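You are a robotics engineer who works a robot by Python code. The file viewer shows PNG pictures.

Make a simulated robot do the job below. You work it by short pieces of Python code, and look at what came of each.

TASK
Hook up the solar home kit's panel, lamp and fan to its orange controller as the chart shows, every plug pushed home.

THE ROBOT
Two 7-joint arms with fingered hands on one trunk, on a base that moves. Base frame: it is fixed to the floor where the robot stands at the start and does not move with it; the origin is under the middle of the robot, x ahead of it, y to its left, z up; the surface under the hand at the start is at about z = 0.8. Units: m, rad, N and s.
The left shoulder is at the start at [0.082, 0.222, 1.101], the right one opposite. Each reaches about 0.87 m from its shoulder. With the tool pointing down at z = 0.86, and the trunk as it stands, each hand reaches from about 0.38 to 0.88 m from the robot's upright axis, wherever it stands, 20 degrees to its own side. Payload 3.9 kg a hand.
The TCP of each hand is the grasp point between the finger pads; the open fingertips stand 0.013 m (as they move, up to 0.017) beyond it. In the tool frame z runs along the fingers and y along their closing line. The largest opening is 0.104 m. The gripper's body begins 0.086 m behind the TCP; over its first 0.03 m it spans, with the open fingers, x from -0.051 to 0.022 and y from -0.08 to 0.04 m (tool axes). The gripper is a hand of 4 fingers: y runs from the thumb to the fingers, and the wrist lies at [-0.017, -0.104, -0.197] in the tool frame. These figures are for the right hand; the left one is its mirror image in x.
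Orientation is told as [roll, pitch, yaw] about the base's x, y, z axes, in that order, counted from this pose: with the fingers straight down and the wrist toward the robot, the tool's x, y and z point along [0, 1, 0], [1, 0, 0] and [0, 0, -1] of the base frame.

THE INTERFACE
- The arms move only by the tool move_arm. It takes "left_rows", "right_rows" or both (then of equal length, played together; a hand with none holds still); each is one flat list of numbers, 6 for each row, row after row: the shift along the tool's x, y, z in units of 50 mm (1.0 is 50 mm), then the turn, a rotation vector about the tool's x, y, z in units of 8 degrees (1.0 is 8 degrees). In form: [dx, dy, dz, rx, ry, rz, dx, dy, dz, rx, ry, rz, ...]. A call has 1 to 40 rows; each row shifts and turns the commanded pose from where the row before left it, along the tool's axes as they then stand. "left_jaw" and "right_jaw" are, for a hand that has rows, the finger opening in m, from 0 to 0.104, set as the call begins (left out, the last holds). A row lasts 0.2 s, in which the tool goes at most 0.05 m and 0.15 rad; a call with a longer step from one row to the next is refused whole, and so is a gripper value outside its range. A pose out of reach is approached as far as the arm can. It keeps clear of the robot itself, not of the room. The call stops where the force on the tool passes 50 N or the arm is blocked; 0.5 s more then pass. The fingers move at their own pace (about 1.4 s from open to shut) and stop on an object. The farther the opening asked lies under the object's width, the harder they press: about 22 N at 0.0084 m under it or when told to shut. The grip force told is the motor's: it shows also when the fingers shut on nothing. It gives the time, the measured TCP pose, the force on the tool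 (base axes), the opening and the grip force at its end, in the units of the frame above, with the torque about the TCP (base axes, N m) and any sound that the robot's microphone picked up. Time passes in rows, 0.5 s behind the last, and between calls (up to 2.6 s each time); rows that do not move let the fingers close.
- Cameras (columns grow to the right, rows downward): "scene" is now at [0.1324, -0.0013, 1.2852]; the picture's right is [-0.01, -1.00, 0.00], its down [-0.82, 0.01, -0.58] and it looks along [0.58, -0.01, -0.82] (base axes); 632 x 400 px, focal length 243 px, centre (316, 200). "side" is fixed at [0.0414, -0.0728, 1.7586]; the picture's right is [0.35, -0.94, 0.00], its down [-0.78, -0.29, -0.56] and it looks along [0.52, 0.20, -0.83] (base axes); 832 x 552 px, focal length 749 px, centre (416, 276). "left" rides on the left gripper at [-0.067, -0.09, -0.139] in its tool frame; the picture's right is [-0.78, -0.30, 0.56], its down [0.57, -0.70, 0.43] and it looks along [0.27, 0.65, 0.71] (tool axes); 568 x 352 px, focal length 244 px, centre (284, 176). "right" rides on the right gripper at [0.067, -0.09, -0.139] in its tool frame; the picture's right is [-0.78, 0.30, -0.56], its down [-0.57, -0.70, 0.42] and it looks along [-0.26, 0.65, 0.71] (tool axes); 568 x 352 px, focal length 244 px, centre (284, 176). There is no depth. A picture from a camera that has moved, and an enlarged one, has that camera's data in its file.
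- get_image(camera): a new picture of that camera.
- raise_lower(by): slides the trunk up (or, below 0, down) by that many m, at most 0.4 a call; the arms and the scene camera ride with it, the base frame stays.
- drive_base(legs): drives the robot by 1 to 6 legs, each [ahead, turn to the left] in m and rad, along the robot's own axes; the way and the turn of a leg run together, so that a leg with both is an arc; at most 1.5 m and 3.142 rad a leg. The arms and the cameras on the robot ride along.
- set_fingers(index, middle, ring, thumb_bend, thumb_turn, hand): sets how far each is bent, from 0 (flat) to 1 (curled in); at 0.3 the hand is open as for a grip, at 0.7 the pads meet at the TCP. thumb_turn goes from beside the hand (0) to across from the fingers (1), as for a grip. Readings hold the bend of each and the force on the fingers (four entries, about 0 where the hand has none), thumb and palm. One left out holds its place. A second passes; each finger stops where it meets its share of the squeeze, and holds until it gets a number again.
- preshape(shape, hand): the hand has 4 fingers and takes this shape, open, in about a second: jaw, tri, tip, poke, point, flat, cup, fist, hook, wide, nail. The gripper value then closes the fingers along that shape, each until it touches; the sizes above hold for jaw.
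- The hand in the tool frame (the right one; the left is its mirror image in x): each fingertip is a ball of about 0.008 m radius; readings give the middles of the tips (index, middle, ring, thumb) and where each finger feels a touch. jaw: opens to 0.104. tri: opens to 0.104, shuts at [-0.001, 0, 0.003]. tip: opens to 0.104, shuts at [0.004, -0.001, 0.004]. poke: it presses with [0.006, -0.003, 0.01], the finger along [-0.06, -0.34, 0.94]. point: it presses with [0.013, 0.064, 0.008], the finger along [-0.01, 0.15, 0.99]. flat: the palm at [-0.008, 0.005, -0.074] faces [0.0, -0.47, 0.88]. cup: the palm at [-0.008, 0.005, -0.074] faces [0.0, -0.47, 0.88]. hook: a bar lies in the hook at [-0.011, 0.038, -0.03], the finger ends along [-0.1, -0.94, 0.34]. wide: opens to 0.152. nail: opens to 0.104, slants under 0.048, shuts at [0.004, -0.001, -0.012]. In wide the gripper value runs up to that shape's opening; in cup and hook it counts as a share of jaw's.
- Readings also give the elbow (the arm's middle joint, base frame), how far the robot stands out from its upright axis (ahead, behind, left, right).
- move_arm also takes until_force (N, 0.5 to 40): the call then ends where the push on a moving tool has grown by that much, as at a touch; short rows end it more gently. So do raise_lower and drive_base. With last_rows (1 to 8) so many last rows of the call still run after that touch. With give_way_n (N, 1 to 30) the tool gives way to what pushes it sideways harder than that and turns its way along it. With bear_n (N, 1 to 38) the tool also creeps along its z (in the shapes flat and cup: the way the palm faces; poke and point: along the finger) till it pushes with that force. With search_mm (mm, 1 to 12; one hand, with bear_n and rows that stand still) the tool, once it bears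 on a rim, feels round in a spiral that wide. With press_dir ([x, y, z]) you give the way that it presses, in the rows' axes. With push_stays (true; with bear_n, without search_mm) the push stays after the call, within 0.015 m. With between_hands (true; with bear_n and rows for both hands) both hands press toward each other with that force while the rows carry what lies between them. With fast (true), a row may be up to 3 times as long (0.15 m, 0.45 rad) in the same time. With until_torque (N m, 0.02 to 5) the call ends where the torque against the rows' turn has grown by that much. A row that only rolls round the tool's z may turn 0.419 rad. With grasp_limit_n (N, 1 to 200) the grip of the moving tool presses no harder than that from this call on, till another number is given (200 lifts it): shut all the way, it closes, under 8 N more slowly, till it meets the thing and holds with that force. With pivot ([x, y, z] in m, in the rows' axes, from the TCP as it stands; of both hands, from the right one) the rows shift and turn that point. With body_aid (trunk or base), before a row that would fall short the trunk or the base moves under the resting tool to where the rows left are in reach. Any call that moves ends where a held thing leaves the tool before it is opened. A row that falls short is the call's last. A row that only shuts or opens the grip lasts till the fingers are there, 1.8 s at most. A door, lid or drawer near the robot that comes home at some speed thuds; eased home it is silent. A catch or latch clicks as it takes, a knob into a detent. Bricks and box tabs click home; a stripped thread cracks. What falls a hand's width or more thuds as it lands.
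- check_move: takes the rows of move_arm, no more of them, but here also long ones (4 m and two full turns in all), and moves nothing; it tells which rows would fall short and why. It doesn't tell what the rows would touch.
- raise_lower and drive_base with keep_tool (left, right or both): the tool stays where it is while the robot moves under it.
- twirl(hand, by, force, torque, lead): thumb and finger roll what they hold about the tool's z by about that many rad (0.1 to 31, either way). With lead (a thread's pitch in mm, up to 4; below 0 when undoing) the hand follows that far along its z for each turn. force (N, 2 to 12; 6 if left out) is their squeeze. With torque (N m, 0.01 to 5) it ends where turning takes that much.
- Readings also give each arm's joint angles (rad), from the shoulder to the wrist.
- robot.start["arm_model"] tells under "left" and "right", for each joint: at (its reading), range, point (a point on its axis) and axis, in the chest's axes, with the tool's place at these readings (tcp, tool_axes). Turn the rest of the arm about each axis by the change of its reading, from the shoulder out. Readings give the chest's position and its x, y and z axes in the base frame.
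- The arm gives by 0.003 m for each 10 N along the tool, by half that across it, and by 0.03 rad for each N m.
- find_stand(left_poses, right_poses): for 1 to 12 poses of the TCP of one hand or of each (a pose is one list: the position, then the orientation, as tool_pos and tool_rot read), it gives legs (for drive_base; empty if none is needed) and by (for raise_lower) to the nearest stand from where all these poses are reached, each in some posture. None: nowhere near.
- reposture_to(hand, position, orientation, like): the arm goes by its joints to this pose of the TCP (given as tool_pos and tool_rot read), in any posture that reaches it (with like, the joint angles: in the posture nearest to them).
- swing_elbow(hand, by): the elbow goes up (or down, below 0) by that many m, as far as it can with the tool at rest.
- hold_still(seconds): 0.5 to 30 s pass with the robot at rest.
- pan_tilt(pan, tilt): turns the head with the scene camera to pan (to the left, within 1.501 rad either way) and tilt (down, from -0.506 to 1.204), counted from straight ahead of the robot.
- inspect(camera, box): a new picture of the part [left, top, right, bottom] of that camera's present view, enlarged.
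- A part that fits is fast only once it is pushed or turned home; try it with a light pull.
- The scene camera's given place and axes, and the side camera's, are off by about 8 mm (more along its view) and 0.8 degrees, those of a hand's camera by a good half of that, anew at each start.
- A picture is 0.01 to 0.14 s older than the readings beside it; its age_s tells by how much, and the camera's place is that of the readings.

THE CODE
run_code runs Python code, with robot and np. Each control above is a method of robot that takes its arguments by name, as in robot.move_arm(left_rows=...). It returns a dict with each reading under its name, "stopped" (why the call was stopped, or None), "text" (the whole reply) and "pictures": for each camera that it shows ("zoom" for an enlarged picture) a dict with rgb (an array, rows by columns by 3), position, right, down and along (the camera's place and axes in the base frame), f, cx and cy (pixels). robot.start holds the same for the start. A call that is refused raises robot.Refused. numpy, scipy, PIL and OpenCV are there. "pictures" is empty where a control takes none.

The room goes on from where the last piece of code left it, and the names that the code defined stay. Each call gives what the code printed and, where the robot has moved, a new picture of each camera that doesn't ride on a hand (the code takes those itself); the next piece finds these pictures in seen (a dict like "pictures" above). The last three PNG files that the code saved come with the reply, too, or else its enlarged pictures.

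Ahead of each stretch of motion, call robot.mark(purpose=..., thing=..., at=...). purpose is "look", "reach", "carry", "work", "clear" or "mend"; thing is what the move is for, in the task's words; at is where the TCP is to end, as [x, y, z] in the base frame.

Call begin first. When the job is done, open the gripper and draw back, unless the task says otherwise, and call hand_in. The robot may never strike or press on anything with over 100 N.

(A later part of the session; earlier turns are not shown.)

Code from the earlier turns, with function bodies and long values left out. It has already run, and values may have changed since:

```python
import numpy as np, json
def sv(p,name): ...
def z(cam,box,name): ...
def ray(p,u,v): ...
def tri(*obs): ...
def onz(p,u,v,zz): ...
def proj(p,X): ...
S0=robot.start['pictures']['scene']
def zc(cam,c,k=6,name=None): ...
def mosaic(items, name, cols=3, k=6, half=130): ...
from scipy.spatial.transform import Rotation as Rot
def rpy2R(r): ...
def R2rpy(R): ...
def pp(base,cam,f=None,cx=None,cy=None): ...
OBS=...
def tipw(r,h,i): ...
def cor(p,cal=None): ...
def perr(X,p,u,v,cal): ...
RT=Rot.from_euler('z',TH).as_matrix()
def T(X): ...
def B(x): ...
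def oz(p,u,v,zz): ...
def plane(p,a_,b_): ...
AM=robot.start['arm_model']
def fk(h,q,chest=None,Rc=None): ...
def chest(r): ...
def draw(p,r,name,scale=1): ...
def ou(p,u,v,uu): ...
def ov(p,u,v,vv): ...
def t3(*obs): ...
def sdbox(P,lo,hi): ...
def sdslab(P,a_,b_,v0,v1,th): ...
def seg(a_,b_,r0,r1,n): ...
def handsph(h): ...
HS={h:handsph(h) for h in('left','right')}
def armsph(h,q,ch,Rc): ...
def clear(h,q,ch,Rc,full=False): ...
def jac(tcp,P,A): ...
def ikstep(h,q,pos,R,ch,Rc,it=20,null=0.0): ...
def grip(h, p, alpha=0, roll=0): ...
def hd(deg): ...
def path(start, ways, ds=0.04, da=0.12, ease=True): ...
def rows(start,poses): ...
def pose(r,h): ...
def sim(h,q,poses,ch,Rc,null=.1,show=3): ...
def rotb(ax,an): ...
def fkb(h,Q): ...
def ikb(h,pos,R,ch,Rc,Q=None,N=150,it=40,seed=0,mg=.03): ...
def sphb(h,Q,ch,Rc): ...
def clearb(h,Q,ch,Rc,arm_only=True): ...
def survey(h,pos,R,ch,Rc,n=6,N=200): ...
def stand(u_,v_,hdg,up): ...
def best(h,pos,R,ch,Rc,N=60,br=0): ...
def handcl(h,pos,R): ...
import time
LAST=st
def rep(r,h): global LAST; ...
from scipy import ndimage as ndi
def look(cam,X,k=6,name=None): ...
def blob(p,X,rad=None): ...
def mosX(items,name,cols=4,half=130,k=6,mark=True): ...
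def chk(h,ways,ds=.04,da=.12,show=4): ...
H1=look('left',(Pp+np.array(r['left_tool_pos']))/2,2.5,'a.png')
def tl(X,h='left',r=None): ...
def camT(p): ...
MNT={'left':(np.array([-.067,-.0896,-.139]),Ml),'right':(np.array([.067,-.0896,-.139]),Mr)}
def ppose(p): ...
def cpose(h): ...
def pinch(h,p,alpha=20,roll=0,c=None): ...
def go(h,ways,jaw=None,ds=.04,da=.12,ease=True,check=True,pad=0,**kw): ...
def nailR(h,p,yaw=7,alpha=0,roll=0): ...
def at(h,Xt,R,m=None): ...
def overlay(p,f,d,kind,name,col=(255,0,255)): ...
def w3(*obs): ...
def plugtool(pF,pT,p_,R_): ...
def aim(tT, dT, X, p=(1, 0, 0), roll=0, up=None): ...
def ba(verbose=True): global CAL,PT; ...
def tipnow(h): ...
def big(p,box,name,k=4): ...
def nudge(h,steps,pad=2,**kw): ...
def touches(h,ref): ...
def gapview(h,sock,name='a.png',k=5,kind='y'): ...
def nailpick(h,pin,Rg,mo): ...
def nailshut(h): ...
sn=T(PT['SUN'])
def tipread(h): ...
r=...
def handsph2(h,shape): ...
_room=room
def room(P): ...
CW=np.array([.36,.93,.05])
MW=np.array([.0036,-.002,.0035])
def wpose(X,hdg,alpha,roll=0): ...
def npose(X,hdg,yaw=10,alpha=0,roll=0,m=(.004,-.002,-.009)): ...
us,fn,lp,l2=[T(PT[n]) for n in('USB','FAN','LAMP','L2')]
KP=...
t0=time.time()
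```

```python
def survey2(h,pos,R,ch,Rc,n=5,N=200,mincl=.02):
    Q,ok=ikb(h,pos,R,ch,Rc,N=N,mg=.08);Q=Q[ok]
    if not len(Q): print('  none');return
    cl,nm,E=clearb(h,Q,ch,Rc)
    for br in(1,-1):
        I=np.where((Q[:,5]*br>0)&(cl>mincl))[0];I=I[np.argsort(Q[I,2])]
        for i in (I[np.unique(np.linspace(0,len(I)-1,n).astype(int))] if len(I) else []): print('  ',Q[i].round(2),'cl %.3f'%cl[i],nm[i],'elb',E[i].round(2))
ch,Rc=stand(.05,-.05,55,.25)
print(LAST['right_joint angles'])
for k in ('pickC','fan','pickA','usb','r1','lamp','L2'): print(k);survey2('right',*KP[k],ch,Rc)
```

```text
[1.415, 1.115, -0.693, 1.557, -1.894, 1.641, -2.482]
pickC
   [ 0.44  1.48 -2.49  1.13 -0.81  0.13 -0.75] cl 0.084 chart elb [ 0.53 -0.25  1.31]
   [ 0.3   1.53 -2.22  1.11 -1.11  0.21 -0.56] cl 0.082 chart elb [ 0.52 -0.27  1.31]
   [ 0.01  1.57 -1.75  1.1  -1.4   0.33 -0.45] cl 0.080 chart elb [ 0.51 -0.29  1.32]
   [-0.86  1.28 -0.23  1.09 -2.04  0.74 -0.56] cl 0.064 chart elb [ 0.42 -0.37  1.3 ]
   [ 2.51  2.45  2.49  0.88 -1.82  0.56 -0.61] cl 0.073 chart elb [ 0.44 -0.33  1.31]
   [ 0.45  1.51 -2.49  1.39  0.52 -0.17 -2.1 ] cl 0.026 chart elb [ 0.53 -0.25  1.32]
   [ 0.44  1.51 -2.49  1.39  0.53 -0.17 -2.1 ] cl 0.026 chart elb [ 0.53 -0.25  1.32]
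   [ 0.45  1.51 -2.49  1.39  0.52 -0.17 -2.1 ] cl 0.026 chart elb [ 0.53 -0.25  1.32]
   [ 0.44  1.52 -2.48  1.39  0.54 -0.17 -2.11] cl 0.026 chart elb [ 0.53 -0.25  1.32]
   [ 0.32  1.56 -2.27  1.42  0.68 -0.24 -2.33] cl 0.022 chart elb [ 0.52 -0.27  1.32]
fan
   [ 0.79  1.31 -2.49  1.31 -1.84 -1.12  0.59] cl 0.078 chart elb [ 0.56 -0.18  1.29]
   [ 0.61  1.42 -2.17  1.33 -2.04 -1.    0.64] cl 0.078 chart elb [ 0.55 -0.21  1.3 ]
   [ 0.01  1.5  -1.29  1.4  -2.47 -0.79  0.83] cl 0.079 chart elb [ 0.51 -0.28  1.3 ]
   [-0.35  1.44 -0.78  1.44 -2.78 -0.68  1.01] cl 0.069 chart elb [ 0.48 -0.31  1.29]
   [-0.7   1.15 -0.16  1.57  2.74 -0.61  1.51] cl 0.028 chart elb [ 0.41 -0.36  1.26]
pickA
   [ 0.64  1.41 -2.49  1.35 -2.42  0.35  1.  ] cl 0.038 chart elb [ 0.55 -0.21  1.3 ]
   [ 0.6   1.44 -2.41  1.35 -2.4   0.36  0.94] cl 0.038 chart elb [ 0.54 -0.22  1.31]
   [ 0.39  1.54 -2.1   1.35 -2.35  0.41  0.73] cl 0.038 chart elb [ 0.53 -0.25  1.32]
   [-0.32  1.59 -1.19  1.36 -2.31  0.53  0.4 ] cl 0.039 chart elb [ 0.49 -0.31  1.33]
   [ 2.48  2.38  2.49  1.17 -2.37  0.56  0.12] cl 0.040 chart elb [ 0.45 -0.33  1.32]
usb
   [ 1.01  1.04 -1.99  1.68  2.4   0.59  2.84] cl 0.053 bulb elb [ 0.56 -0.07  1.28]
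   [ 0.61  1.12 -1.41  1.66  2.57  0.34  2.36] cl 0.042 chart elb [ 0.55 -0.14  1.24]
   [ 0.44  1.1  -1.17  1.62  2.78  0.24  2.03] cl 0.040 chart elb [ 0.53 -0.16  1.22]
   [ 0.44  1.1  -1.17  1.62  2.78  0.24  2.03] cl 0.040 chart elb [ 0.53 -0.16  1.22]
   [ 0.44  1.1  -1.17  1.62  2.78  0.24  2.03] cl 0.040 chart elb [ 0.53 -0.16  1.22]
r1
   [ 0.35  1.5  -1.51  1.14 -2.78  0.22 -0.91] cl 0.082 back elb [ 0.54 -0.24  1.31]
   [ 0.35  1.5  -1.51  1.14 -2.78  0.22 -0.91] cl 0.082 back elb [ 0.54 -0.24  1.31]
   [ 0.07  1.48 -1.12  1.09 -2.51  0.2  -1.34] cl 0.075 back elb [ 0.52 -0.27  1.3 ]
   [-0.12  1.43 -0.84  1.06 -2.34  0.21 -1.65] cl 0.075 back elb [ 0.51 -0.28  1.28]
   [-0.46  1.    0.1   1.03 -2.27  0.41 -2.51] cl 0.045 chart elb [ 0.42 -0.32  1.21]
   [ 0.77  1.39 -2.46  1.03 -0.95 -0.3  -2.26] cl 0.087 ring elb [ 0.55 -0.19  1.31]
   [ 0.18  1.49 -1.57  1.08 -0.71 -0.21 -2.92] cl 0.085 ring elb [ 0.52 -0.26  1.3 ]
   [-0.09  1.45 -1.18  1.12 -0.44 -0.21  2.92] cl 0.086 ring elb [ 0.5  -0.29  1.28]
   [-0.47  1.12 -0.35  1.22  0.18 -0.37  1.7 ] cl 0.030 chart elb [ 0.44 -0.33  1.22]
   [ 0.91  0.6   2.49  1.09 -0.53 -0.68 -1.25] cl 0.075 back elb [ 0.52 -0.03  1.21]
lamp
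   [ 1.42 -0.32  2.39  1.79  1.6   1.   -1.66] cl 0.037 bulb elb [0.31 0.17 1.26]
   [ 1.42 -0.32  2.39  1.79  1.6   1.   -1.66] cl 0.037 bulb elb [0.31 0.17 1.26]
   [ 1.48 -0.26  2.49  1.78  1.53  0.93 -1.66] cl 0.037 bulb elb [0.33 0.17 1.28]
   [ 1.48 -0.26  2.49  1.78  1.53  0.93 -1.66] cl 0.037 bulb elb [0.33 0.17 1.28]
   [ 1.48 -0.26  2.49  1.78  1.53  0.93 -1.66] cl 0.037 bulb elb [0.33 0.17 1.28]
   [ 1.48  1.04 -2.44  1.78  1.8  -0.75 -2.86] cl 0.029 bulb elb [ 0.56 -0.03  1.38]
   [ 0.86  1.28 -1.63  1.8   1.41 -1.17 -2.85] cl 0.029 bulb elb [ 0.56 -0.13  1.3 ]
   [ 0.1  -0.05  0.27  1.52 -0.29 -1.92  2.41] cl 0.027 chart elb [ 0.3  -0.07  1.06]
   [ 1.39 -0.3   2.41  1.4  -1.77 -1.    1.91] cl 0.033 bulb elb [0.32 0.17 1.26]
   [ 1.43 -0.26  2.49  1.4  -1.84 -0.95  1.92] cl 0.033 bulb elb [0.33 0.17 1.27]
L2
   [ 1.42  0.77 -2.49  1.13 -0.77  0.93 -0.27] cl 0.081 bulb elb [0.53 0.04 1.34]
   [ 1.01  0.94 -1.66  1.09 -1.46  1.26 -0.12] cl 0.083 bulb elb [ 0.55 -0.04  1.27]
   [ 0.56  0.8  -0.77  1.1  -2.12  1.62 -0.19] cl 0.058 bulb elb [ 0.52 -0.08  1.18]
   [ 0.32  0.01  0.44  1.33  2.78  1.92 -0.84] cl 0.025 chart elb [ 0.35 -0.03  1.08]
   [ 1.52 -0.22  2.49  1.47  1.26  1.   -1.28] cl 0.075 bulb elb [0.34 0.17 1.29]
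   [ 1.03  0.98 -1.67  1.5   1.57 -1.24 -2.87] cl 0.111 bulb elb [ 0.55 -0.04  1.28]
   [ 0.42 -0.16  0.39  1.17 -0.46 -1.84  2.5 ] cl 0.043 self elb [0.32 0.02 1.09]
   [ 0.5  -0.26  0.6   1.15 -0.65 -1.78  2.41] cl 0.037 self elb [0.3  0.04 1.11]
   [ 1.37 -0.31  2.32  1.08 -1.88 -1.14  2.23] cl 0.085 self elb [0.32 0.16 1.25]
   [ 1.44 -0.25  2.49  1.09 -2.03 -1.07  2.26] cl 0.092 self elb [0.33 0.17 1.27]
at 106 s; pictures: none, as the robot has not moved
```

```python
def follow(h,Q,poses,ch,Rc,null=.05,it=3):
    rg=np.array(AM[h]['range']);Q=np.array(Q,float);N=len(Q);err=np.zeros(N);cl=np.full(N,9.);who=['']*N;mg=np.full(N,9.);spd=np.zeros(N);H=[]
    for j,(p,R) in enumerate(poses):
        pos=Rc.T@(p-ch);R=Rc.T@R;Q0=Q.copy()
        for k in range(it+1):
            tcp,Rt,P,A=fkb(h,Q);e=np.c_[pos-tcp,.3*Rot.from_matrix(R@Rt.transpose(0,2,1)).as_rotvec()]
            if k==it: break
            J=np.concatenate([np.cross(A,tcp[:,None]-P),.3*A],2).transpose(0,2,1)
            x=(Q-rg.mean(1))/(np.diff(rg)[:,0]/2);w=1/(1+20*np.maximum(abs(x)-.7,0)**2/.09);Jw=J*w[:,None]
            Jp=Jw.transpose(0,2,1)@np.linalg.inv(Jw@J.transpose(0,2,1)+1e-4*np.eye(6));dq=(Jp@e[...,None])[...,0]
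            if k<2: dq+=((np.eye(7)-Jp@J)@(-null*x**3)[...,None])[...,0]
            Q=np.clip(Q+dq*np.minimum(1,.3/np.maximum(abs(dq).max(1),1e-9))[:,None],rg[:,0]+.02,rg[:,1]-.02)
        err=np.maximum(err,np.linalg.norm(e,axis=1));c_,nm,E=clearb(h,Q,ch,Rc);spd=np.maximum(spd,abs(Q-Q0).max(1))
        for i in np.where(c_<cl)[0]: who[i]='%s@%d'%(nm[i],j)
        cl=np.minimum(cl,c_);mg=np.minimum(mg,np.minimum(Q-rg[:,0],rg[:,1]-Q).min(1));H.append((Q.copy(),c_,nm))
    return Q,err,cl,who,mg,spd,H
def up_(P,dz,du=0,dv=0): return (P[0]+B([du,dv,dz]),P[1])
def seqs(aC=15,aA=22):
    pc_=wpose([.628,-.509,.81],5,aC);fa=wpose(fn+[-.018,0,0],0,aC,90);pa=wpose([.62,-.469,.81],6,aA);ub=wpose(us+[-.018,0,0],0,aA,90)
    s1=path(up_(pc_,.08),[pc_])+path(pc_,[up_(pc_,.05),wpose([.6,-.3,.89],2,aC,45),up_(fa,.015,-.02),fa])
    s2=path(fa,[up_(fa,.02,-.02,-.03),wpose([.6,-.3,.9],2,aC,45),up_(pa,.06),pa])
    s3=path(pa,[up_(pa,.06),wpose([.585,-.33,.98],3,aA,10),wpose([.57,-.05,1.0],0,aA,30),wpose([.55,.2,.96],0,aA,60),up_(ub,.02,-.03),ub])
    return up_(pc_,.08),s1,s2,s3
h0,s1,s2,s3=seqs()
for nm_,s_ in(('s1',s1),('s2',s2),('s3',s3)): print(nm_,len(s_),min((handcl('right',*P)[0][::-1],i) for i,P in enumerate(s_) if handcl('right',*P)[0][0]!='table'))
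t0=time.time();RES={}
for stn in [(u_,v_,hg,up) for u_ in(.05,) for v_ in(-.2,-.1,0,.08) for hg in(30,50,70) for up in(.17,.27)]:
    ch,Rc=stand(*stn);Q,ok=ikb('right',*h0,ch,Rc,N=50,it=30,mg=.1);Q=Q[ok]
    if len(Q): Q=Q[clearb('right',Q,ch,Rc)[0]>.02]
    if not len(Q): print(stn,'none');continue
    out=[];Qs=Q;good=np.full(len(Q),9.)
    for s_ in(s1,s2,s3):
        Qs,err,cl,who,mg,spd,H=follow('right',Qs,s_,ch,Rc);good=np.minimum(good,np.where(err<.004,cl,-1));i=good.argmax();out.append((round(float(good[i]),3),who[i]))
    RES[stn]=(Q,good);print(stn,out,Q[i].round(2))
print(time.time()-t0)
```

```text
s1 22 ((0.022, 'strut2'), 19)
s2 18 ((0.046, 'chart'), 4)
s3 27 ((0.005, 'chart'), 14)
(0.05, -0.2, 30, 0.17) [(-0.03, 'chart@4'), (-0.038, 'chart@17'), (-1.0, 'chart@0')] [ 1.51 -0.15  2.36  1.77 -1.84 -0.6   1.4 ]
(0.05, -0.2, 30, 0.27) [(-0.021, 'chart@4'), (-0.039, 'chart@17'), (-1.0, 'chart@25')] [ 1.19  1.44 -2.15  1.54 -1.9   1.03 -0.08]
(0.05, -0.2, 50, 0.17) [(-1.0, 'chart@17'), (-1.0, 'chart@3'), (-1.0, 'chart@1')] [ 0.51  2.13 -1.63  1.86 -1.81  0.92 -0.19]
(0.05, -0.2, 50, 0.27) [(-0.032, 'chart@20'), (-0.033, 'chart@0'), (-1.0, 'chart@26')] [ 0.51  1.8  -1.74  1.63 -1.9   0.84 -0.04]
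(0.05, -0.2, 70, 0.17) [(-1.0, 'chart@16'), (-1.0, 'chart@3'), (-1.0, 'chart@1')] [ 0.78  2.3  -2.38  1.76 -1.7   0.58 -0.28]
(0.05, -0.2, 70, 0.27) [(-0.043, 'chart@19'), (-0.043, 'chart@4'), (-0.046, 'chart@1')] [ 0.68  0.44  2.47  1.54 -1.15 -0.76  1.07]
(0.05, -0.1, 30, 0.17) [(-0.016, 'chart@4'), (-0.037, 'chart@0'), (-0.037, 'chart@26')] [ 1.63  1.89 -2.47  1.66 -1.96  1.06 -0.42]
(0.05, -0.1, 30, 0.27) [(-0.023, 'chart@4'), (-0.04, 'chart@2'), (-0.042, 'chart@25')] [ 1.28  1.49 -2.47  1.42 -1.8   0.77 -0.22]
(0.05, -0.1, 50, 0.17) [(-0.026, 'chart@17'), (-0.037, 'chart@4'), (-0.041, 'chart@24')] [-1.05  0.8   0.8   1.73 -2.53  1.49 -0.93]
(0.05, -0.1, 50, 0.27) [(-0.03, 'chart@17'), (-0.032, 'chart@4'), (-1.0, 'chart@26')] [ 0.29  1.82 -1.74  1.45 -1.76  0.58 -0.22]
(0.05, -0.1, 70, 0.17) none
(0.05, -0.1, 70, 0.27) [(-0.042, 'chart@16'), (-0.042, 'chart@0'), (-0.045, 'chart@26')] [-1.    0.32  0.99  1.42 -2.76  1.23 -1.14]
(0.05, 0, 30, 0.17) [(-0.037, 'chart@18'), (-0.037, 'chart@0'), (-0.046, 'chart@26')] [-0.67  1.13  0.52  1.51 -2.51  1.43 -1.04]
(0.05, 0, 30, 0.27) [(-0.032, 'chart@4'), (-0.038, 'chart@16'), (-0.042, 'chart@25')] [-0.48  1.08  0.22  1.29 -2.59  1.24 -0.96]
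(0.05, 0, 50, 0.17) [(-0.03, 'chart@16'), (-0.037, 'chart@4'), (-0.05, 'chart@26')] [-1.01  0.71  0.94  1.49 -2.57  1.34 -1.22]
(0.05, 0, 50, 0.27) [(-0.019, 'chart@4'), (-0.043, 'chart@0'), (-0.043, 'chart@25')] [-0.8   0.64  0.82  1.28 -2.75  1.18 -1.22]
(0.05, 0, 70, 0.17) [(0.023, 'chart@17'), (0.016, 'chart@3'), (-1.0, 'chart@0')] [ 2.66  2.09  1.48  1.35  2.55 -0.01  2.11]
(0.05, 0, 70, 0.27) [(0.023, 'chart@17'), (0.016, 'chart@3'), (-0.043, 'chart@23')] [-1.02  0.46  1.01  1.02 -2.59  0.98 -1.34]
(0.05, 0.08, 30, 0.17) [(-0.041, 'chart@20'), (-0.041, 'chart@0'), (-0.041, 'chart@24')] [ 1.19  1.9  -2.35  1.22 -1.58  0.65 -0.92]
(0.05, 0.08, 30, 0.27) [(-0.01, 'chart@4'), (-0.034, 'chart@16'), (-0.04, 'chart@24')] [ 0.82  1.55 -2.33  0.97 -1.25  0.44 -0.9 ]
(0.05, 0.08, 50, 0.17) [(-0.033, 'chart@16'), (-0.042, 'chart@3'), (-0.044, 'chart@25')] [-0.98  0.76  0.99  1.2  -2.52  1.18 -1.42]
(0.05, 0.08, 50, 0.27) [(-0.035, 'chart@19'), (-0.04, 'chart@1'), (-0.042, 'chart@26')] [-0.71  0.69  0.98  0.96 -2.75  1.02 -1.48]
(0.05, 0.08, 70, 0.17) [(0.023, 'chart@17'), (0.016, 'chart@3'), (-1.0, 'bulb@26')] [-0.3   1.43 -2.31  0.83 -2.16 -0.47  0.9 ]
(0.05, 0.08, 70, 0.27) [(-1.0, 'chart@4'), (-1.0, 'chart@3'), (-1.0, 'chart@1')] [-0.4   1.1  -2.2   0.44 -2.45 -0.43  1.3 ]
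10.323207139968872
at 106 s; pictures: none, as the robot has not moved
```

```python
def trace(h,q,poses,ch,Rc,step=2):
    Q,err,cl,who,mg,spd,H=follow(h,np.array([q]),poses,ch,Rc)
    for j,(Qj,c_,nm) in enumerate(H):
        if j%step==0 or j==len(H)-1:
            tcp,Rt,P,A=fk(h,Qj[0],ch,Rc);sg=1 if h=='left' else -1
            print(j,T(tcp).round(2),Qj[0].round(2),'%.3f'%c_[0],nm[0],'elb',T(P[3]).round(2),'off',T(sg*A[5]).round(1))
    print('err %.4f cl %.3f %s margin %.2f step %.2f'%(err[0],cl[0],who[0],mg[0],spd[0]));return Q[0]
ch,Rc=stand(.05,-.05,55,.25)
pc_=KP['pickC'];fa=KP['fan']
for q0 in([0.01,1.57,-1.75,1.1,-1.4,0.33,-0.45],[-0.86,1.28,-0.23,1.09,-2.04,0.74,-0.56]):
    trace('right',q0,[pc_]+path(pc_,[up_(pc_,.04),wpose([.6,-.3,.87],2,15,45),up_(fa,.015,-.02),fa]),ch,Rc)
```

```text
0 [ 0.62 -0.51  0.81] [-0.    1.57 -1.74  1.1  -1.4   0.34 -0.45] 0.080 chart elb [ 0.51 -0.29  1.32] off [ 0.7 -0.6  0.5]
2 [ 0.62 -0.51  0.86] [-0.08  1.73 -1.69  1.25 -1.25  0.28 -0.62] 0.065 chart elb [ 0.5  -0.3   1.36] off [ 0.5 -0.7  0.5]
4 [ 0.62 -0.47  0.86] [-0.64  1.81 -1.2   1.45 -0.22  0.13 -1.64] 0.048 chart elb [ 0.49 -0.31  1.39] off [-0.4 -0.8  0.3]
6 [ 0.61 -0.4   0.87] [-1.01  1.89 -0.76  1.73  0.77  0.11 -2.58] 0.006 chart elb [ 0.49 -0.3   1.42] off [-1.  -0.2  0. ]
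8 [ 0.6  -0.32  0.87] [-0.92  1.94 -0.8   1.86  1.06  0.25 -2.82] -0.003 chart elb [ 0.5  -0.29  1.42] off [-1.   0.1  0. ]
10 [ 0.59 -0.25  0.87] [-0.81  1.9  -0.84  1.9   1.06  0.38 -2.83] -0.018 chart elb [ 0.5  -0.29  1.42] off [-1.   0.1  0.1]
12 [ 0.58 -0.16  0.87] [-0.77  1.78 -0.77  1.93  1.02  0.43 -2.82] -0.028 chart elb [ 0.49 -0.31  1.39] off [-1.   0.1  0.1]
14 [ 0.57 -0.09  0.87] [-0.7   1.57 -0.71  1.86  0.81  0.48 -2.72] -0.021 chart elb [ 0.47 -0.34  1.34] off [-1.  0.  0.]
16 [ 0.58 -0.06  0.86] [-0.59  1.4  -0.77  1.7   0.64  0.6  -2.59] -0.024 chart elb [ 0.46 -0.34  1.29] off [-1.  -0.1 -0.1]
17 [ 0.59 -0.06  0.85] [-0.52  1.37 -0.81  1.61  0.59  0.63 -2.54] -0.018 chart elb [ 0.46 -0.34  1.28] off [-1.  -0.1 -0.1]
err 0.0029 cl -0.028 chart@12 margin 0.14 step 0.53
0 [ 0.62 -0.51  0.81] [-0.85  1.31 -0.29  1.09 -2.01  0.71 -0.54] 0.067 chart elb [ 0.42 -0.37  1.3 ] off [ 0.6 -0.6  0.5]
2 [ 0.62 -0.51  0.86] [-0.93  1.59 -0.53  1.21 -1.62  0.51 -0.55] 0.065 chart elb [ 0.46 -0.34  1.36] off [ 0.6 -0.7  0.5]
4 [ 0.62 -0.47  0.86] [-0.98  1.74 -0.75  1.36 -0.64  0.22 -1.3 ] 0.068 chart elb [ 0.48 -0.33  1.39] off [-0.1 -0.9  0.4]
6 [ 0.61 -0.39  0.87] [-1.13  1.87 -0.62  1.7   0.65  0.12 -2.47] 0.009 chart elb [ 0.49 -0.3   1.42] off [-1.  -0.3  0. ]
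8 [ 0.6  -0.32  0.87] [-1.03  1.94 -0.69  1.85  1.06  0.25 -2.82] -0.003 chart elb [ 0.5  -0.29  1.42] off [-1.   0.1  0. ]
10 [ 0.59 -0.25  0.87] [-0.9   1.89 -0.76  1.9   1.05  0.37 -2.82] -0.018 chart elb [ 0.5  -0.29  1.42] off [-1.   0.1  0.1]
12 [ 0.58 -0.16  0.87] [-0.82  1.77 -0.71  1.93  0.99  0.42 -2.81] -0.028 chart elb [ 0.49 -0.31  1.39] off [-1.   0.1  0.1]
14 [ 0.57 -0.09  0.87] [-0.73  1.55 -0.68  1.85  0.77  0.47 -2.69] -0.021 chart elb [ 0.47 -0.34  1.34] off [-1. -0.  0.]
16 [ 0.58 -0.06  0.86] [-0.61  1.38 -0.74  1.69  0.6   0.6  -2.57] -0.026 chart elb [ 0.45 -0.34  1.29] off [-1.  -0.1 -0.1]
17 [ 0.59 -0.06  0.85] [-0.54  1.36 -0.78  1.61  0.56  0.62 -2.51] -0.019 chart elb [ 0.45 -0.34  1.28] off [-1.  -0.1 -0.1]
err 0.0108 cl -0.028 chart@15 margin 0.02 step 0.66
at 106 s; pictures: none, as the robot has not moved
```

```python
def local(h,P0,paths,ch,Rc,N=120,q6=.35,seed=0):
    Q,ok=ikb(h,*P0,ch,Rc,N=N,it=30,mg=.12,seed=seed);Q=Q[ok]
    if len(Q): Q=Q[(abs(Q[:,5])>q6)]
    if len(Q): Q=Q[clearb(h,Q,ch,Rc)[0]>.015]
    if not len(Q): return np.zeros((0,7)),np.zeros(0)
    good=clearb(h,Q,ch,Rc)[0]
    for s_ in paths:
        _,err,cl,who,mg,spd,H=follow(h,Q,s_,ch,Rc);good=np.minimum(good,np.where((err<.003)&(mg>.08)&(spd<.3),cl,-1))
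    o=np.argsort(-good);return Q[o],good[o]
def keyset(aC=15,aA=22):
    K={}
    P=wpose([.628,-.509,.81],5,aC);K['pickC']=(P,[path(P,[up_(P,.05)],ds=.02,ease=False)])
    P=wpose(fn+[-.018,0,0],0,aC,90);K['fan']=(P,[path(P,[up_(P,0,-.025),up_(P,.04,-.03)],ds=.02,ease=False)])
    P=wpose([.62,-.469,.81],6,aA);K['pickA']=(P,[path(P,[up_(P,.05)],ds=.02,ease=False)])
    P=wpose(us+[-.018,0,0],0,aA,90);K['usb']=(P,[path(P,[up_(P,0,-.03),up_(P,.04,-.04)],ds=.02,ease=False)])
    P=npose([.748,-.237,.806],95);K['red']=(P,[path(P,[up_(P,.06)],ds=.02,ease=False)])
    P=npose(lp+[-.024,0,0],0);K['lamp']=(P,[path(P,[up_(P,0,-.03),up_(P,.05,-.04)],ds=.02,ease=False),path(P,[npose(lp+[-.034,0,0],0,31,26,10)])])
    P=npose(l2+[-.024,0,0],0);K['L2']=(P,[path(P,[up_(P,0,-.03),up_(P,.05,-.04)],ds=.02,ease=False),path(P,[npose(l2+[-.034,0,0],0,31,26,10)])])
    return K
K=keyset();t0=time.time();print(list(K))
for stn in [(u_,v_,hg,up) for u_ in(.06,) for v_ in(-.2,-.1,0,.1) for hg in(25,45,65,85) for up in(.2,.3)]:
    ch,Rc=stand(*stn);o=[]
    for k,(P,ps) in K.items():
        Q,g=local('right',P,ps,ch,Rc,N=80);o.append('%5.3f'%g[0] if len(g) and g[0]>0 else '  -  ')
    print(stn,' '.join(o))
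print(time.time()-t0)
```

```text
['pickC', 'fan', 'pickA', 'usb', 'red', 'lamp', 'L2']
(0.06, -0.2, 25, 0.2) 0.009 0.034 0.023   -   0.099   -     -  
(0.06, -0.2, 25, 0.3) 0.057 0.035 0.028   -   0.100   -     -  
(0.06, -0.2, 45, 0.2) 0.055 0.033 0.028   -   0.098 0.025   -  
(0.06, -0.2, 45, 0.3) 0.059 0.033 0.028 0.018 0.099   -     -  
(0.06, -0.2, 65, 0.2) 0.059 0.033 0.027   -   0.095 0.028 0.088
(0.06, -0.2, 65, 0.3) 0.060 0.033 0.028 0.027 0.090 0.025   -  
(0.06, -0.2, 85, 0.2)   -   0.031 0.015 0.040 0.090 0.055 0.111
(0.06, -0.2, 85, 0.3) 0.008 0.032 0.027 0.038 0.091 0.053 0.110
(0.06, -0.1, 25, 0.2) 0.061 0.035 0.030 0.016 0.100 0.024   -  
(0.06, -0.1, 25, 0.3) 0.061 0.034 0.030 0.017 0.099   -     -  
(0.06, -0.1, 45, 0.2) 0.061 0.034 0.028   -   0.100 0.027 0.100
(0.06, -0.1, 45, 0.3) 0.061 0.033 0.029   -   0.099 0.025   -  
(0.06, -0.1, 65, 0.2) 0.062 0.032 0.027 0.041 0.088 0.029 0.111
(0.06, -0.1, 65, 0.3) 0.062 0.033 0.027 0.035 0.089 0.027 0.111
(0.06, -0.1, 85, 0.2)   -   0.031   -   0.038 0.093 0.056 0.109
(0.06, -0.1, 85, 0.3)   -   0.032   -   0.035 0.094 0.054 0.111
(0.06, 0, 25, 0.2) 0.064 0.035 0.031   -   0.096 0.025 0.101
(0.06, 0, 25, 0.3) 0.063 0.034 0.031   -   0.100 0.024   -  
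(0.06, 0, 45, 0.2) 0.064 0.034 0.029 0.037 0.084 0.027 0.111
(0.06, 0, 45, 0.3) 0.064 0.033 0.030   -   0.093 0.026 0.111
(0.06, 0, 65, 0.2)   -   0.032   -   0.037 0.091 0.041 0.104
(0.06, 0, 65, 0.3) 0.056 0.032 0.030 0.028 0.093 0.028 0.111
(0.06, 0, 85, 0.2) 0.040 0.031   -   0.036 0.096 0.057 0.106
(0.06, 0, 85, 0.3)   -   0.032   -   0.027 0.098 0.055 0.111
(0.06, 0.1, 25, 0.2) 0.059 0.035 0.033   -   0.095 0.025 0.111
(0.06, 0.1, 25, 0.3) 0.036 0.034 0.033   -   0.094 0.024 0.110
(0.06, 0.1, 45, 0.2) 0.048 0.033   -   0.034 0.073 0.027 0.107
(0.06, 0.1, 45, 0.3)   -   0.033 0.028   -   0.095 0.026 0.111
(0.06, 0.1, 65, 0.2) 0.040 0.032   -   0.009 0.096 0.057 0.106
(0.06, 0.1, 65, 0.3)   -   0.033   -     -   0.098 0.055 0.107
(0.06, 0.1, 85, 0.2)   -   0.032   -     -   0.098 0.059 0.106
(0.06, 0.1, 85, 0.3)   -     -     -   0.019   -   0.055 0.111
38.221744775772095
at 106 s; pictures: none, as the robot has not moved
```

```python
Hf=pp(H1,'left',244,284,176)
for zz in(.15,.2,.25,.3):
    print(zz,'base',[onz(cor(Hf),*uv,zz)[:2].round(3) for uv in((368,172),(410,150),(472,280),(568,242))],'col',[onz(cor(Hf),*uv,zz)[:2].round(3) for uv in((452,160),(498,220),(566,212))])
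print('front by scene',[onz(cor(S0),320,338,zz)[:2].round(3) for zz in(.15,.2,.25,.3)],[onz(cor(S0),280,345,zz)[:2].round(3) for zz in(.2,)],[onz(cor(S0),365,345,zz)[:2].round(3) for zz in(.2,)])
print(LAST['stands out'])
```

```text
0.15 base [array([ 0.156, -0.256]), array([-0.016, -0.269]), array([0.054, 0.188]), array([-0.182,  0.169])] col [array([-0.104, -0.163]), array([-0.092,  0.067]), array([-0.23 ,  0.103])]
0.2 base [array([ 0.159, -0.224]), array([-0.002, -0.236]), array([0.063, 0.194]), array([-0.159,  0.176])] col [array([-0.085, -0.136]), array([-0.074,  0.08 ]), array([-0.204,  0.114])]
0.25 base [array([ 0.163, -0.192]), array([ 0.012, -0.203]), array([0.073, 0.2  ]), array([-0.136,  0.183])] col [array([-0.066, -0.109]), array([-0.056,  0.093]), array([-0.178,  0.125])]
0.3 base [array([ 0.166, -0.16 ]), array([ 0.025, -0.171]), array([0.082, 0.206]), array([-0.112,  0.19 ])] col [array([-0.047, -0.083]), array([-0.038,  0.106]), array([-0.151,  0.136])]
front by scene [array([ 0.235, -0.016]), array([ 0.23 , -0.015]), array([ 0.225, -0.014]), array([ 0.22 , -0.013])] [array([0.209, 0.143])] [array([ 0.203, -0.191])]
[0.675, 0.235, 0.498, 0.486]
at 106 s; pictures: none, as the robot has not moved
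```

```python
def clearb(h,Q,ch,Rc,arm_only=True):
    C,r,E=sphb(h,Q,ch,Rc)
    if arm_only: C=C[:,:19];r=r[:19]
    D=room(C.reshape(-1,3)@RT);ks=list(D);d=np.stack([(D[k].reshape(len(Q),-1)-r).min(1) for k in ks],1)
    Cl=((C[:,4:]-ch)@Rc).reshape(-1,3);body=(np.minimum(sdbox(Cl,[-.12,-.14,-.17],[.125,.14,.3]),sdbox(Cl,[-.2,-.11,-1.2],[-.05,.11,0])).reshape(len(Q),-1)-r[4:]).min(1)
    d=np.c_[d,body+.02];ks.append('self')
    return d.min(1),[ks[i] for i in d.argmin(1)],E@RT
t0=time.time();print(list(K))
for stn in [(u_,v_,hg,up) for u_,v_ in((.1,-.03),(.14,-.04),(.18,-.05)) for hg in(15,30,45,60) for up in(.2,.27,.34)]:
    ch,Rc=stand(*stn);o=[]
    for k,(P,ps) in K.items():
        Q,g=local('right',P,ps,ch,Rc,N=80);o.append('%5.3f'%g[0] if len(g) and g[0]>0 else '  -  ')
    print(stn,' '.join(o))
print(time.time()-t0)
```

```text
['pickC', 'fan', 'pickA', 'usb', 'red', 'lamp', 'L2']
(0.1, -0.03, 15, 0.2) 0.063 0.035 0.031   -   0.100 0.025   -  
(0.1, -0.03, 15, 0.27) 0.062 0.034 0.030   -   0.100 0.024   -  
(0.1, -0.03, 15, 0.34) 0.062 0.034 0.030 0.001 0.040   -     -  
(0.1, -0.03, 30, 0.2) 0.062 0.034 0.029 0.038 0.100 0.028 0.110
(0.1, -0.03, 30, 0.27) 0.062 0.033 0.029 0.017 0.098 0.026   -  
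(0.1, -0.03, 30, 0.34) 0.062 0.033 0.030 0.015 0.099 0.024   -  
(0.1, -0.03, 45, 0.2) 0.061 0.033 0.028 0.044 0.100 0.031 0.107
(0.1, -0.03, 45, 0.27) 0.061 0.032 0.028 0.039 0.090 0.029 0.111
(0.1, -0.03, 45, 0.34) 0.062 0.032 0.030 0.032 0.098 0.027 0.023
(0.1, -0.03, 60, 0.2) 0.010 0.031 0.027 0.042 0.088 0.032 0.100
(0.1, -0.03, 60, 0.27) 0.061 0.032 0.027 0.039 0.089 0.032 0.105
(0.1, -0.03, 60, 0.34) 0.063 0.032 0.030 0.037 0.090 0.030 0.111
(0.14, -0.04, 15, 0.2) 0.061 0.034 0.030   -   0.100 0.027   -  
(0.14, -0.04, 15, 0.27) 0.061 0.033 0.030   -   0.099 0.025   -  
(0.14, -0.04, 15, 0.34) 0.061 0.033 0.029   -   0.097   -     -  
(0.14, -0.04, 30, 0.2) 0.061 0.033 0.028   -   0.100 0.031 0.110
(0.14, -0.04, 30, 0.27) 0.061 0.032 0.029 0.040 0.097 0.029 0.070
(0.14, -0.04, 30, 0.34) 0.060 0.032 0.028   -   0.099 0.026   -  
(0.14, -0.04, 45, 0.2) 0.060 0.032 0.027   -   0.090 0.035 0.102
(0.14, -0.04, 45, 0.27) 0.060 0.032 0.027 0.044 0.090 0.033 0.105
(0.14, -0.04, 45, 0.34) 0.061 0.032 0.027 0.039 0.098 0.030 0.111
(0.14, -0.04, 60, 0.2) 0.017 0.031 0.027 0.043 0.088 0.056 0.095
(0.14, -0.04, 60, 0.27) 0.058 0.031 0.028 0.042 0.088 0.036 0.098
(0.14, -0.04, 60, 0.34) 0.061 0.031 0.028 0.039 0.089 0.033 0.107
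(0.18, -0.05, 15, 0.2) 0.059 0.032 0.029   -   0.097 0.027   -  
(0.18, -0.05, 15, 0.27) 0.060 0.032 0.029   -   0.091 0.027   -  
(0.18, -0.05, 15, 0.34) 0.060 0.032 0.029   -   0.090   -     -  
(0.18, -0.05, 30, 0.2) 0.060 0.032 0.028   -   0.091 0.041 0.105
(0.18, -0.05, 30, 0.27) 0.060 0.032 0.028   -   0.097 0.032 0.111
(0.18, -0.05, 30, 0.34) 0.060 0.032 0.027 0.037 0.097 0.029   -  
(0.18, -0.05, 45, 0.2) 0.059 0.031 0.027   -   0.090 0.046 0.097
(0.18, -0.05, 45, 0.27) 0.059 0.032 0.027 0.042 0.090 0.037 0.100
(0.18, -0.05, 45, 0.34) 0.060 0.032 0.027 0.043 0.097 0.033 0.107
(0.18, -0.05, 60, 0.2) 0.059 0.030 0.028 0.041 0.036 0.048 0.090
(0.18, -0.05, 60, 0.27) 0.058 0.031 0.027 0.043 0.088 0.044 0.093
(0.18, -0.05, 60, 0.34) 0.059 0.032 0.030 0.045 0.089 0.039 0.099
23.259453773498535
at 106 s; pictures: none, as the robot has not moved
```

```python
STN=(.11,-.03,48,.249);chN,RcN=stand(*STN)
def campose(h,P):
    m,M=MNT[h];A=P[1]@M;return dict(position=P[0]+P[1]@m,right=A[:,0],down=A[:,1],along=A[:,2],f=244,cx=284,cy=176,cam=h)
p_,R_=cpose('left')
for X,rp in(([.44,.46,.97],(0,-.35,-.1)),([.44,.46,.97],(0,-.5,0)),([.43,.47,.98],(-.3,-.4,.1)),([.43,.47,.98],(0,-.3,.2))):
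    PK=(B(X),rpy2R(rp));cp_=campose('left',PK)
    print(X,rp,'cam',T(cp_['position']).round(2),[proj(cp_,PT[n]).round(0) for n in('USB','L2','LAMP','FAN')],handcl('left',*PK))
    s_=path((p_,R_),[(p_+B([-.012,0,.04]),R_),PK]);Q,err,cl,who,mg,spd,H=follow('left',np.array([LAST['left_joint angles']]),s_,*chest(LAST));print('  ',Q.round(2),err,cl,who,mg)
    q=Q
    for t in np.linspace(0,1,16):
        a_=min(1,t*3);b_=max(0,(t-1/3)*1.5);q,err,cl,who,mg,spd,H=follow('left',q,[PK],*stand(.11*a_,-.03*a_,-16+64*b_,.249))
    print('   after',q.round(2),err,cl,who,mg)
```

```text
[0.44, 0.46, 0.97] (0, -0.35, -0.1) cam [0.29 0.45 1.07] [array([379., 125.]), array([410.,  91.]), array([453.,  46.]), array([497.,  -1.])] [('table', 0.166), ('pbase', 0.188), ('panel', 0.195)]
   [[-1.09  1.02  0.28  1.72 -0.19  0.43  1.14]] [0.0068] [0.1096] ['self@1'] [0.02]
   after [[ 0.46  0.63 -0.54  1.24 -1.4   0.92  1.83]] [0.] [0.18] ['self@0'] [1.0284]
[0.44, 0.46, 0.97] (0, -0.5, 0) cam [0.28 0.44 1.05] [array([411., 139.]), array([449., 105.]), array([502.,  57.]), array([560.,   6.])] [('table', 0.16), ('pbase', 0.192), ('panel', 0.199)]
   [[-0.93  0.66  0.4   1.67 -0.59  0.53  1.31]] [0.] [0.1094] ['self@1'] [0.1624]
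   after [[ 0.3   0.5  -0.34  1.27 -1.43  0.89  1.74]] [0.] [0.1553] ['self@0'] [0.8977]
[0.43, 0.47, 0.98] (-0.3, -0.4, 0.1) cam [0.29 0.47 1.09] [array([389., 160.]), array([425., 138.]), array([473., 110.]), array([522.,  81.])] [('table', 0.173), ('pbase', 0.202), ('panel', 0.209)]
   [[-1.04  0.97  0.3   1.59 -0.2   0.64  1.39]] [0.0098] [0.1097] ['self@1'] [0.02]
   after [[ 0.48  0.61 -0.51  1.11 -1.24  1.02  1.94]] [0.] [0.1783] ['self@0'] [0.9907]
[0.43, 0.47, 0.98] (0, -0.3, 0.2) cam [0.3  0.41 1.09] [array([433., 101.]), array([484.,  62.]), array([562.,   1.]), array([661., -74.])] [('table', 0.178), ('pbase', 0.197), ('panel', 0.204)]
   [[-1.03  0.66  0.53  2.13  1.17 -0.42 -0.24]] [0.] [0.11] ['bulb@0'] [0.0909]
   after [[ 0.21  0.33 -0.27  1.8   0.87 -1.06 -0.56]] [0.] [0.125] ['self@0'] [0.7169]
at 106 s; pictures: none, as the robot has not moved
```

```python
for X,rp in(([.50,.47,.98],(-.25,-.35,.05)),([.51,.49,.98],(-.3,-.3,.0)),([.50,.50,.96],(-.2,-.3,-.05)),([.52,.47,.97],(-.3,-.25,.0))):
    PK=(B(X),rpy2R(rp));cp_=campose('left',PK)
    print(X,rp,'cam',T(cp_['position']).round(2),[proj(cp_,PT[n]).round(0) for n in('USB','L2','LAMP','FAN')],handcl('left',*PK))
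    s_=path((p_,R_),[(p_+B([-.012,0,.04]),R_),PK]);Q,err,cl,who,mg,spd,H=follow('left',np.array([LAST['left_joint angles']]),s_,*chest(LAST));print('  ',Q.round(2),err,cl,who,mg,spd,len(s_),min(handcl('left',*P)[0][::-1] for P in s_[3:]))
    q=Q;w=9
    for t in np.linspace(0,1,16):
        a_=min(1,t*3);b_=max(0,(t-1/3)*1.5);q,err,cl,who,mg,spd,H=follow('left',q,[PK],*stand(.11*a_,-.03*a_,-16+64*b_,.249));w=min(w,mg[0])
    print('   after',q.round(2),err,cl,who,w)
```

```text
[0.5, 0.47, 0.98] (-0.25, -0.35, 0.05) cam [0.36 0.47 1.09] [array([416., 160.]), array([455., 132.]), array([507.,  96.]), array([559.,  59.])] [('pbase', 0.151), ('panel', 0.155), ('table', 0.175)]
   [[-0.97  1.36  0.08  1.57  0.33  0.53  1.12]] [0.] [0.1102] ['self@1'] [0.0958] [0.1846] 23 (0.064, 'ctrl')
   after [[ 0.81  0.63 -1.    0.92 -0.86  0.84  1.84]] [0.] [0.1897] ['self@0'] 0.1292226860793495
[0.51, 0.49, 0.98] (-0.3, -0.3, 0.0) cam [0.38 0.5  1.1 ] [array([412., 155.]), array([448., 129.]), array([492.,  96.]), array([536.,  64.])] [('pbase', 0.144), ('panel', 0.147), ('table', 0.177)]
   [[-0.81  1.66 -0.29  1.45  0.67  0.74  1.04]] [0.0031] [0.1098] ['self@1'] [0.02] [0.2875] 24 (0.062, 'ctrl')
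   after [[ 1.04  0.56 -1.39  0.65 -0.44  0.96  1.69]] [0.] [0.189] ['self@0'] 0.2247305919107364
[0.5, 0.5, 0.96] (-0.2, -0.3, -0.05) cam [0.36 0.51 1.08] [array([411., 126.]), array([446.,  96.]), array([490.,  59.]), array([534.,  21.])] [('pbase', 0.135), ('panel', 0.14), ('table', 0.158)]
   [[-0.82  1.53 -0.21  1.42  0.5   0.67  1.01]] [0.] [0.1101] ['self@1'] [0.1338] [0.1859] 24 (0.062, 'ctrl')
   after [[ 0.97  0.56 -1.27  0.65 -0.58  0.94  1.62]] [0.] [0.1863] ['self@0'] 0.08021634462838634
[0.52, 0.47, 0.97] (-0.3, -0.25, 0.0) cam [0.39 0.48 1.1 ] [array([405., 153.]), array([442., 125.]), array([489.,  91.]), array([534.,  56.])] [('pbase', 0.129), ('panel', 0.131), ('ctrl', 0.163)]
   [[-0.7   1.7  -0.4   1.5   0.7   0.66  1.04]] [0.0002] [0.1098] ['self@1'] [0.0816] [0.321] 24 (0.06, 'ctrl')
   after [[ 1.06  0.54 -1.44  0.68 -0.46  0.9   1.75]] [0.] [0.1874] ['self@0'] 0.3157379784504244
at 106 s; pictures: none, as the robot has not moved
```

```python
PK=(B([.50,.47,.98]),rpy2R((-.25,-.35,.05)));p_,R_=cpose('left')
robot.mark(purpose='clear',thing="yellow plug in SUN",at=[float(x) for x in PK[0]])
W=[(p_+B([-.008,0,.04]),R_),PK];chk('left',W,show=0)
r=go('left',W,jaw=.03)
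g=robot.get_image(camera='left')['pictures']['left'];sv(g,'a.png');Ly=look('left',PT['USB'],3,'b.png')
```

```text
worst (0.017, 'ctrl', 48, 0) rows 23
every row is in reach
left fingertips at the last pose, as now bent (base frame): [[0.364, 0.584, 0.998], [0.332, 0.61, 1.017], [0.327, 0.63, 1.019], [0.326, 0.59, 0.984]]
sim q [-0.96  1.34  0.09  1.57  0.29  0.53  1.15] worst (0.016, 'ctrl', 48, 0) rows 23
t 111.1 stop: None | T [0.4971 0.4715 0.9798] rot [-0.253, -0.348, 0.048] F [-1.  -0.5 -0.4] M [0.01, 0.02, -0.03] open 0.0298 grip 0.1
  q [-0.911, 1.241, 0.127, 1.517, 0.038, 0.552, 1.314] elb [0.076 0.481 1.304] chest z 1.3468 clear (0.152, 'pbase', 46)
  tips [[-0.0089, 0.0223, -0.0117], [0.011, -0.0034, -0.0457], [0.0298, -0.007, -0.0544], [-0.001, -0.0242, -0.0134]] ff [0.0, 0.1, 0.0, 0.0, 0.0, 0.1] bend [0.7, 0.93, 0.95, 0.5, 1.0]
   ["left joints allow a turn about the tool's z of: [4.887, -3.142]"]
  cpose [0.4983 0.4701 0.9804] off mm [-1.7  0.1  0.4] deg [-0.17  0.09 -0.17]
at 111 s; pictures: scene, side, a.png, b.png
```

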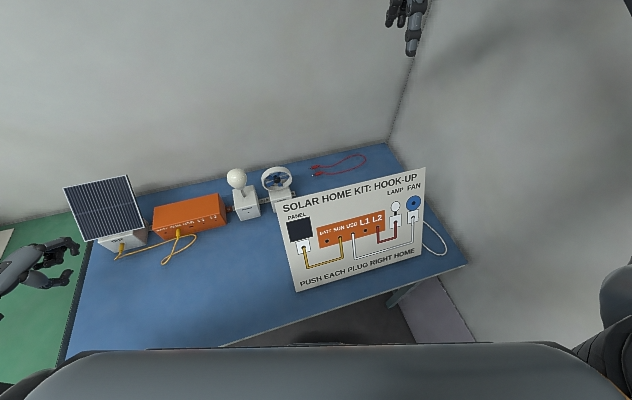

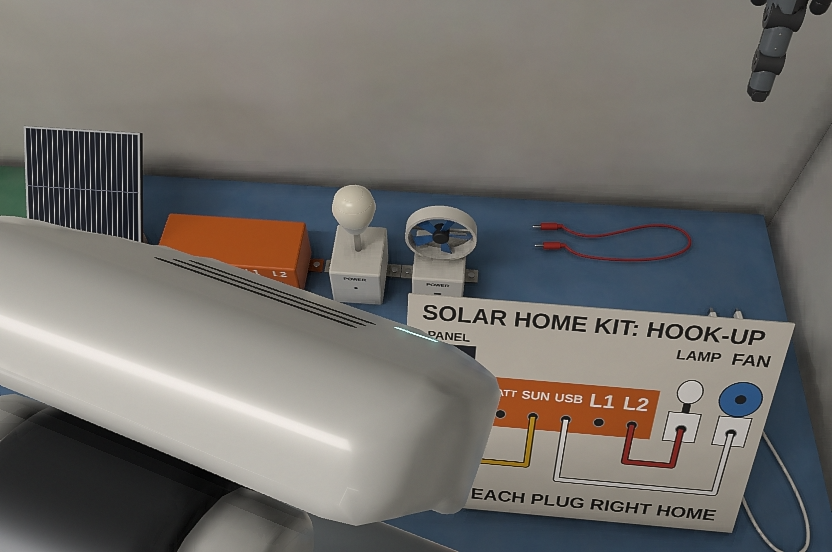

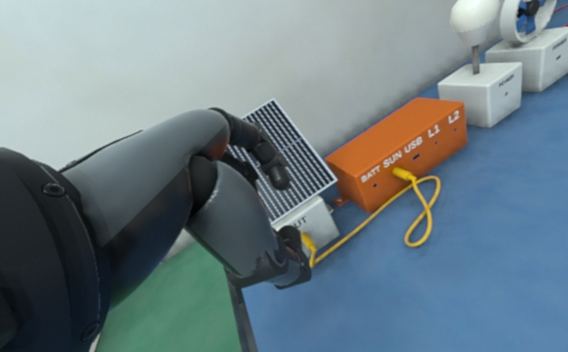

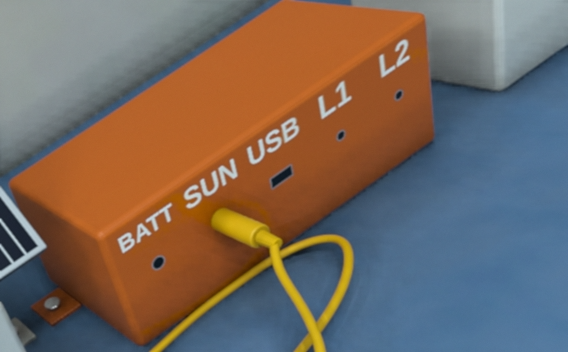

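```python
def blob(p,X,rad=None):
    q=cor(p);c0=proj(q,X);rad=rad or int(max(14,.009*p['f']/np.linalg.norm(X-q['position'])))
    g=np.asarray(p['rgb']).astype(float).max(2);x0,y0=int(c0[0])-rad,int(c0[1])-rad
    if x0<0 or y0<0 or x0+2*rad>g.shape[1] or y0+2*rad>g.shape[0]: return None
    w=g[y0:y0+2*rad,x0:x0+2*rad];th=(w.min()*.6+np.median(w)*.4);lab,n=ndi.label(w<th)
    cs=[(np.hypot(*(np.array(ndi.center_of_mass(lab==i+1))-rad)),i+1) for i in range(n) if (lab==i+1).sum()>5]
    if not cs: return None
    i=min(cs)[1];m=ndi.center_of_mass(lab==i);return float(x0+m[1]+.5),float(y0+m[0]+.5),c0
for n in('USB','L1','L2','LAMP','FAN'):
    p=look('left',PT[n],6,'a.png' if n=='USB' else 'b.png' if n=='FAN' else None);bb=blob(p,PT[n]);print(n,bb)
    if bb and np.hypot(bb[0]-bb[2][0],bb[1]-bb[2][1])<10: p=dict(p);p['rgb']=None;OBS[n].append((p,bb[0],bb[1]))
ba(['USB','L2','LAMP','FAN','OUT','SUN'])
robot.mark(purpose='reach',thing="white cable's plug for the fan",at=[float(x) for x in KP['pickC'][0]])
r=robot.drive_base(legs=[[.112,0.0],[.006,1.12]],keep_tool='left');rep(r,'left');rep(r,'right');print(r['robot x, y, heading'],T(r['chest position']))
```

```text
USB (279.30386740331494, 177.79005524861878, array([283.6174, 176.6807]))
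L1 (281.32394366197184, 178.76760563380282, array([285.8365, 177.4627]))
L2 (277.6203007518797, 175.71052631578948, array([282.2675, 174.2372]))
LAMP (277.50757575757575, 178.37121212121212, array([284.733 , 175.9551]))
FAN (511.8389121338912, 178.8347280334728, array([521.0986, 176.6012]))
scene [-0.004  -0.0006 -0.0252  0.0024  0.0023  0.0037]
side [-0.0033 -0.0004 -0.0052  0.0105 -0.0012 -0.0008]
left [-0.0031  0.0036 -0.0069 -0.0067 -0.0087  0.0008]
right [ 0.0005 -0.0003  0.0016 -0.0033 -0.0004 -0.0046]
SUN [0.6143 0.2912 0.8457] [0.1, 0.1, 0.2] sd [0.6 0.7 0.7]
USB [0.6144 0.251  0.8457] [0.1, 0.1, 0.0, 0.1] sd [0.6 0.5 0.6]
L2 [0.6145 0.1711 0.8457] [0.1, 0.2, 0.2, 0.0] sd [0.5 0.6 0.6]
LAMP [0.6145 0.061  0.8457] [0.3, 0.3, 0.1, 0.1, 0.2] sd [0.5 0.5 0.6]
FAN [ 0.6142 -0.059   0.8457] [0.1, 0.1, 0.4] sd [0.6 0.6 0.7]
OUT [0.6146 0.4614 0.8457] [0.4, 0.2, 0.3, 0.1] sd [0.6 0.7 0.7]
[1.6, 2.9, 0.1, 2.5, 1.0, 1.4, 1.1, 0.7, 2.2, 0.7, 0.8, 0.6, 2.2, 0.7, 0.8, 0.6] 18.686776878877744
t 123.6 stop: None | T [0.4906 0.4752 0.979 ] rot [-0.254, -0.344, 0.067] F [ 0.7 -0.2  0.3] M [0.03, 0.0, 0.01] open 0.0298 grip 0.1
  q [0.866, 0.688, -1.173, 0.96, -0.665, 0.778, 1.778] elb [0.047 0.429 1.215] chest z 1.3486 clear (0.157, 'pbase', 46)
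  tips [[-0.0089, 0.0223, -0.0117], [0.011, -0.0034, -0.0457], [0.0298, -0.007, -0.0544], [-0.001, -0.0242, -0.0134]] ff [0.0, 0.0, 0.1, 0.1, 0.0, 0.1] bend [0.7, 0.93, 0.95, 0.5, 1.0]
t 123.6 stop: None | T [0.6243 0.3182 1.3758] rot [-0.002, -0.001, 1.133] F [ 1.3 -0.1  0.3] M [-0.01, 0.0, 0.01] open 0.1036 grip 0.0
  q [1.415, 1.121, -0.7, 1.562, -1.892, 1.635, -2.478] elb [ 0.625 -0.072  1.414] chest z 1.3486 clear (0.172, 'back', 8)
  tips [[0.012, 0.0596, 0.0034], [-0.0115, 0.0601, 0.0039], [-0.0355, 0.06, -0.0004], [-0.0002, -0.0602, 0.0015]] ff [0.1, 0.0, 0.0, 0.1, 0.0, 0.0] bend [0.3, 0.3, 0.3, 0.3, 0.98]
[0.1138, 0.0032, 1.136] [ 0.1124 -0.0294  1.3486]
at 124 s; pictures: scene, side, a.png, b.png
```

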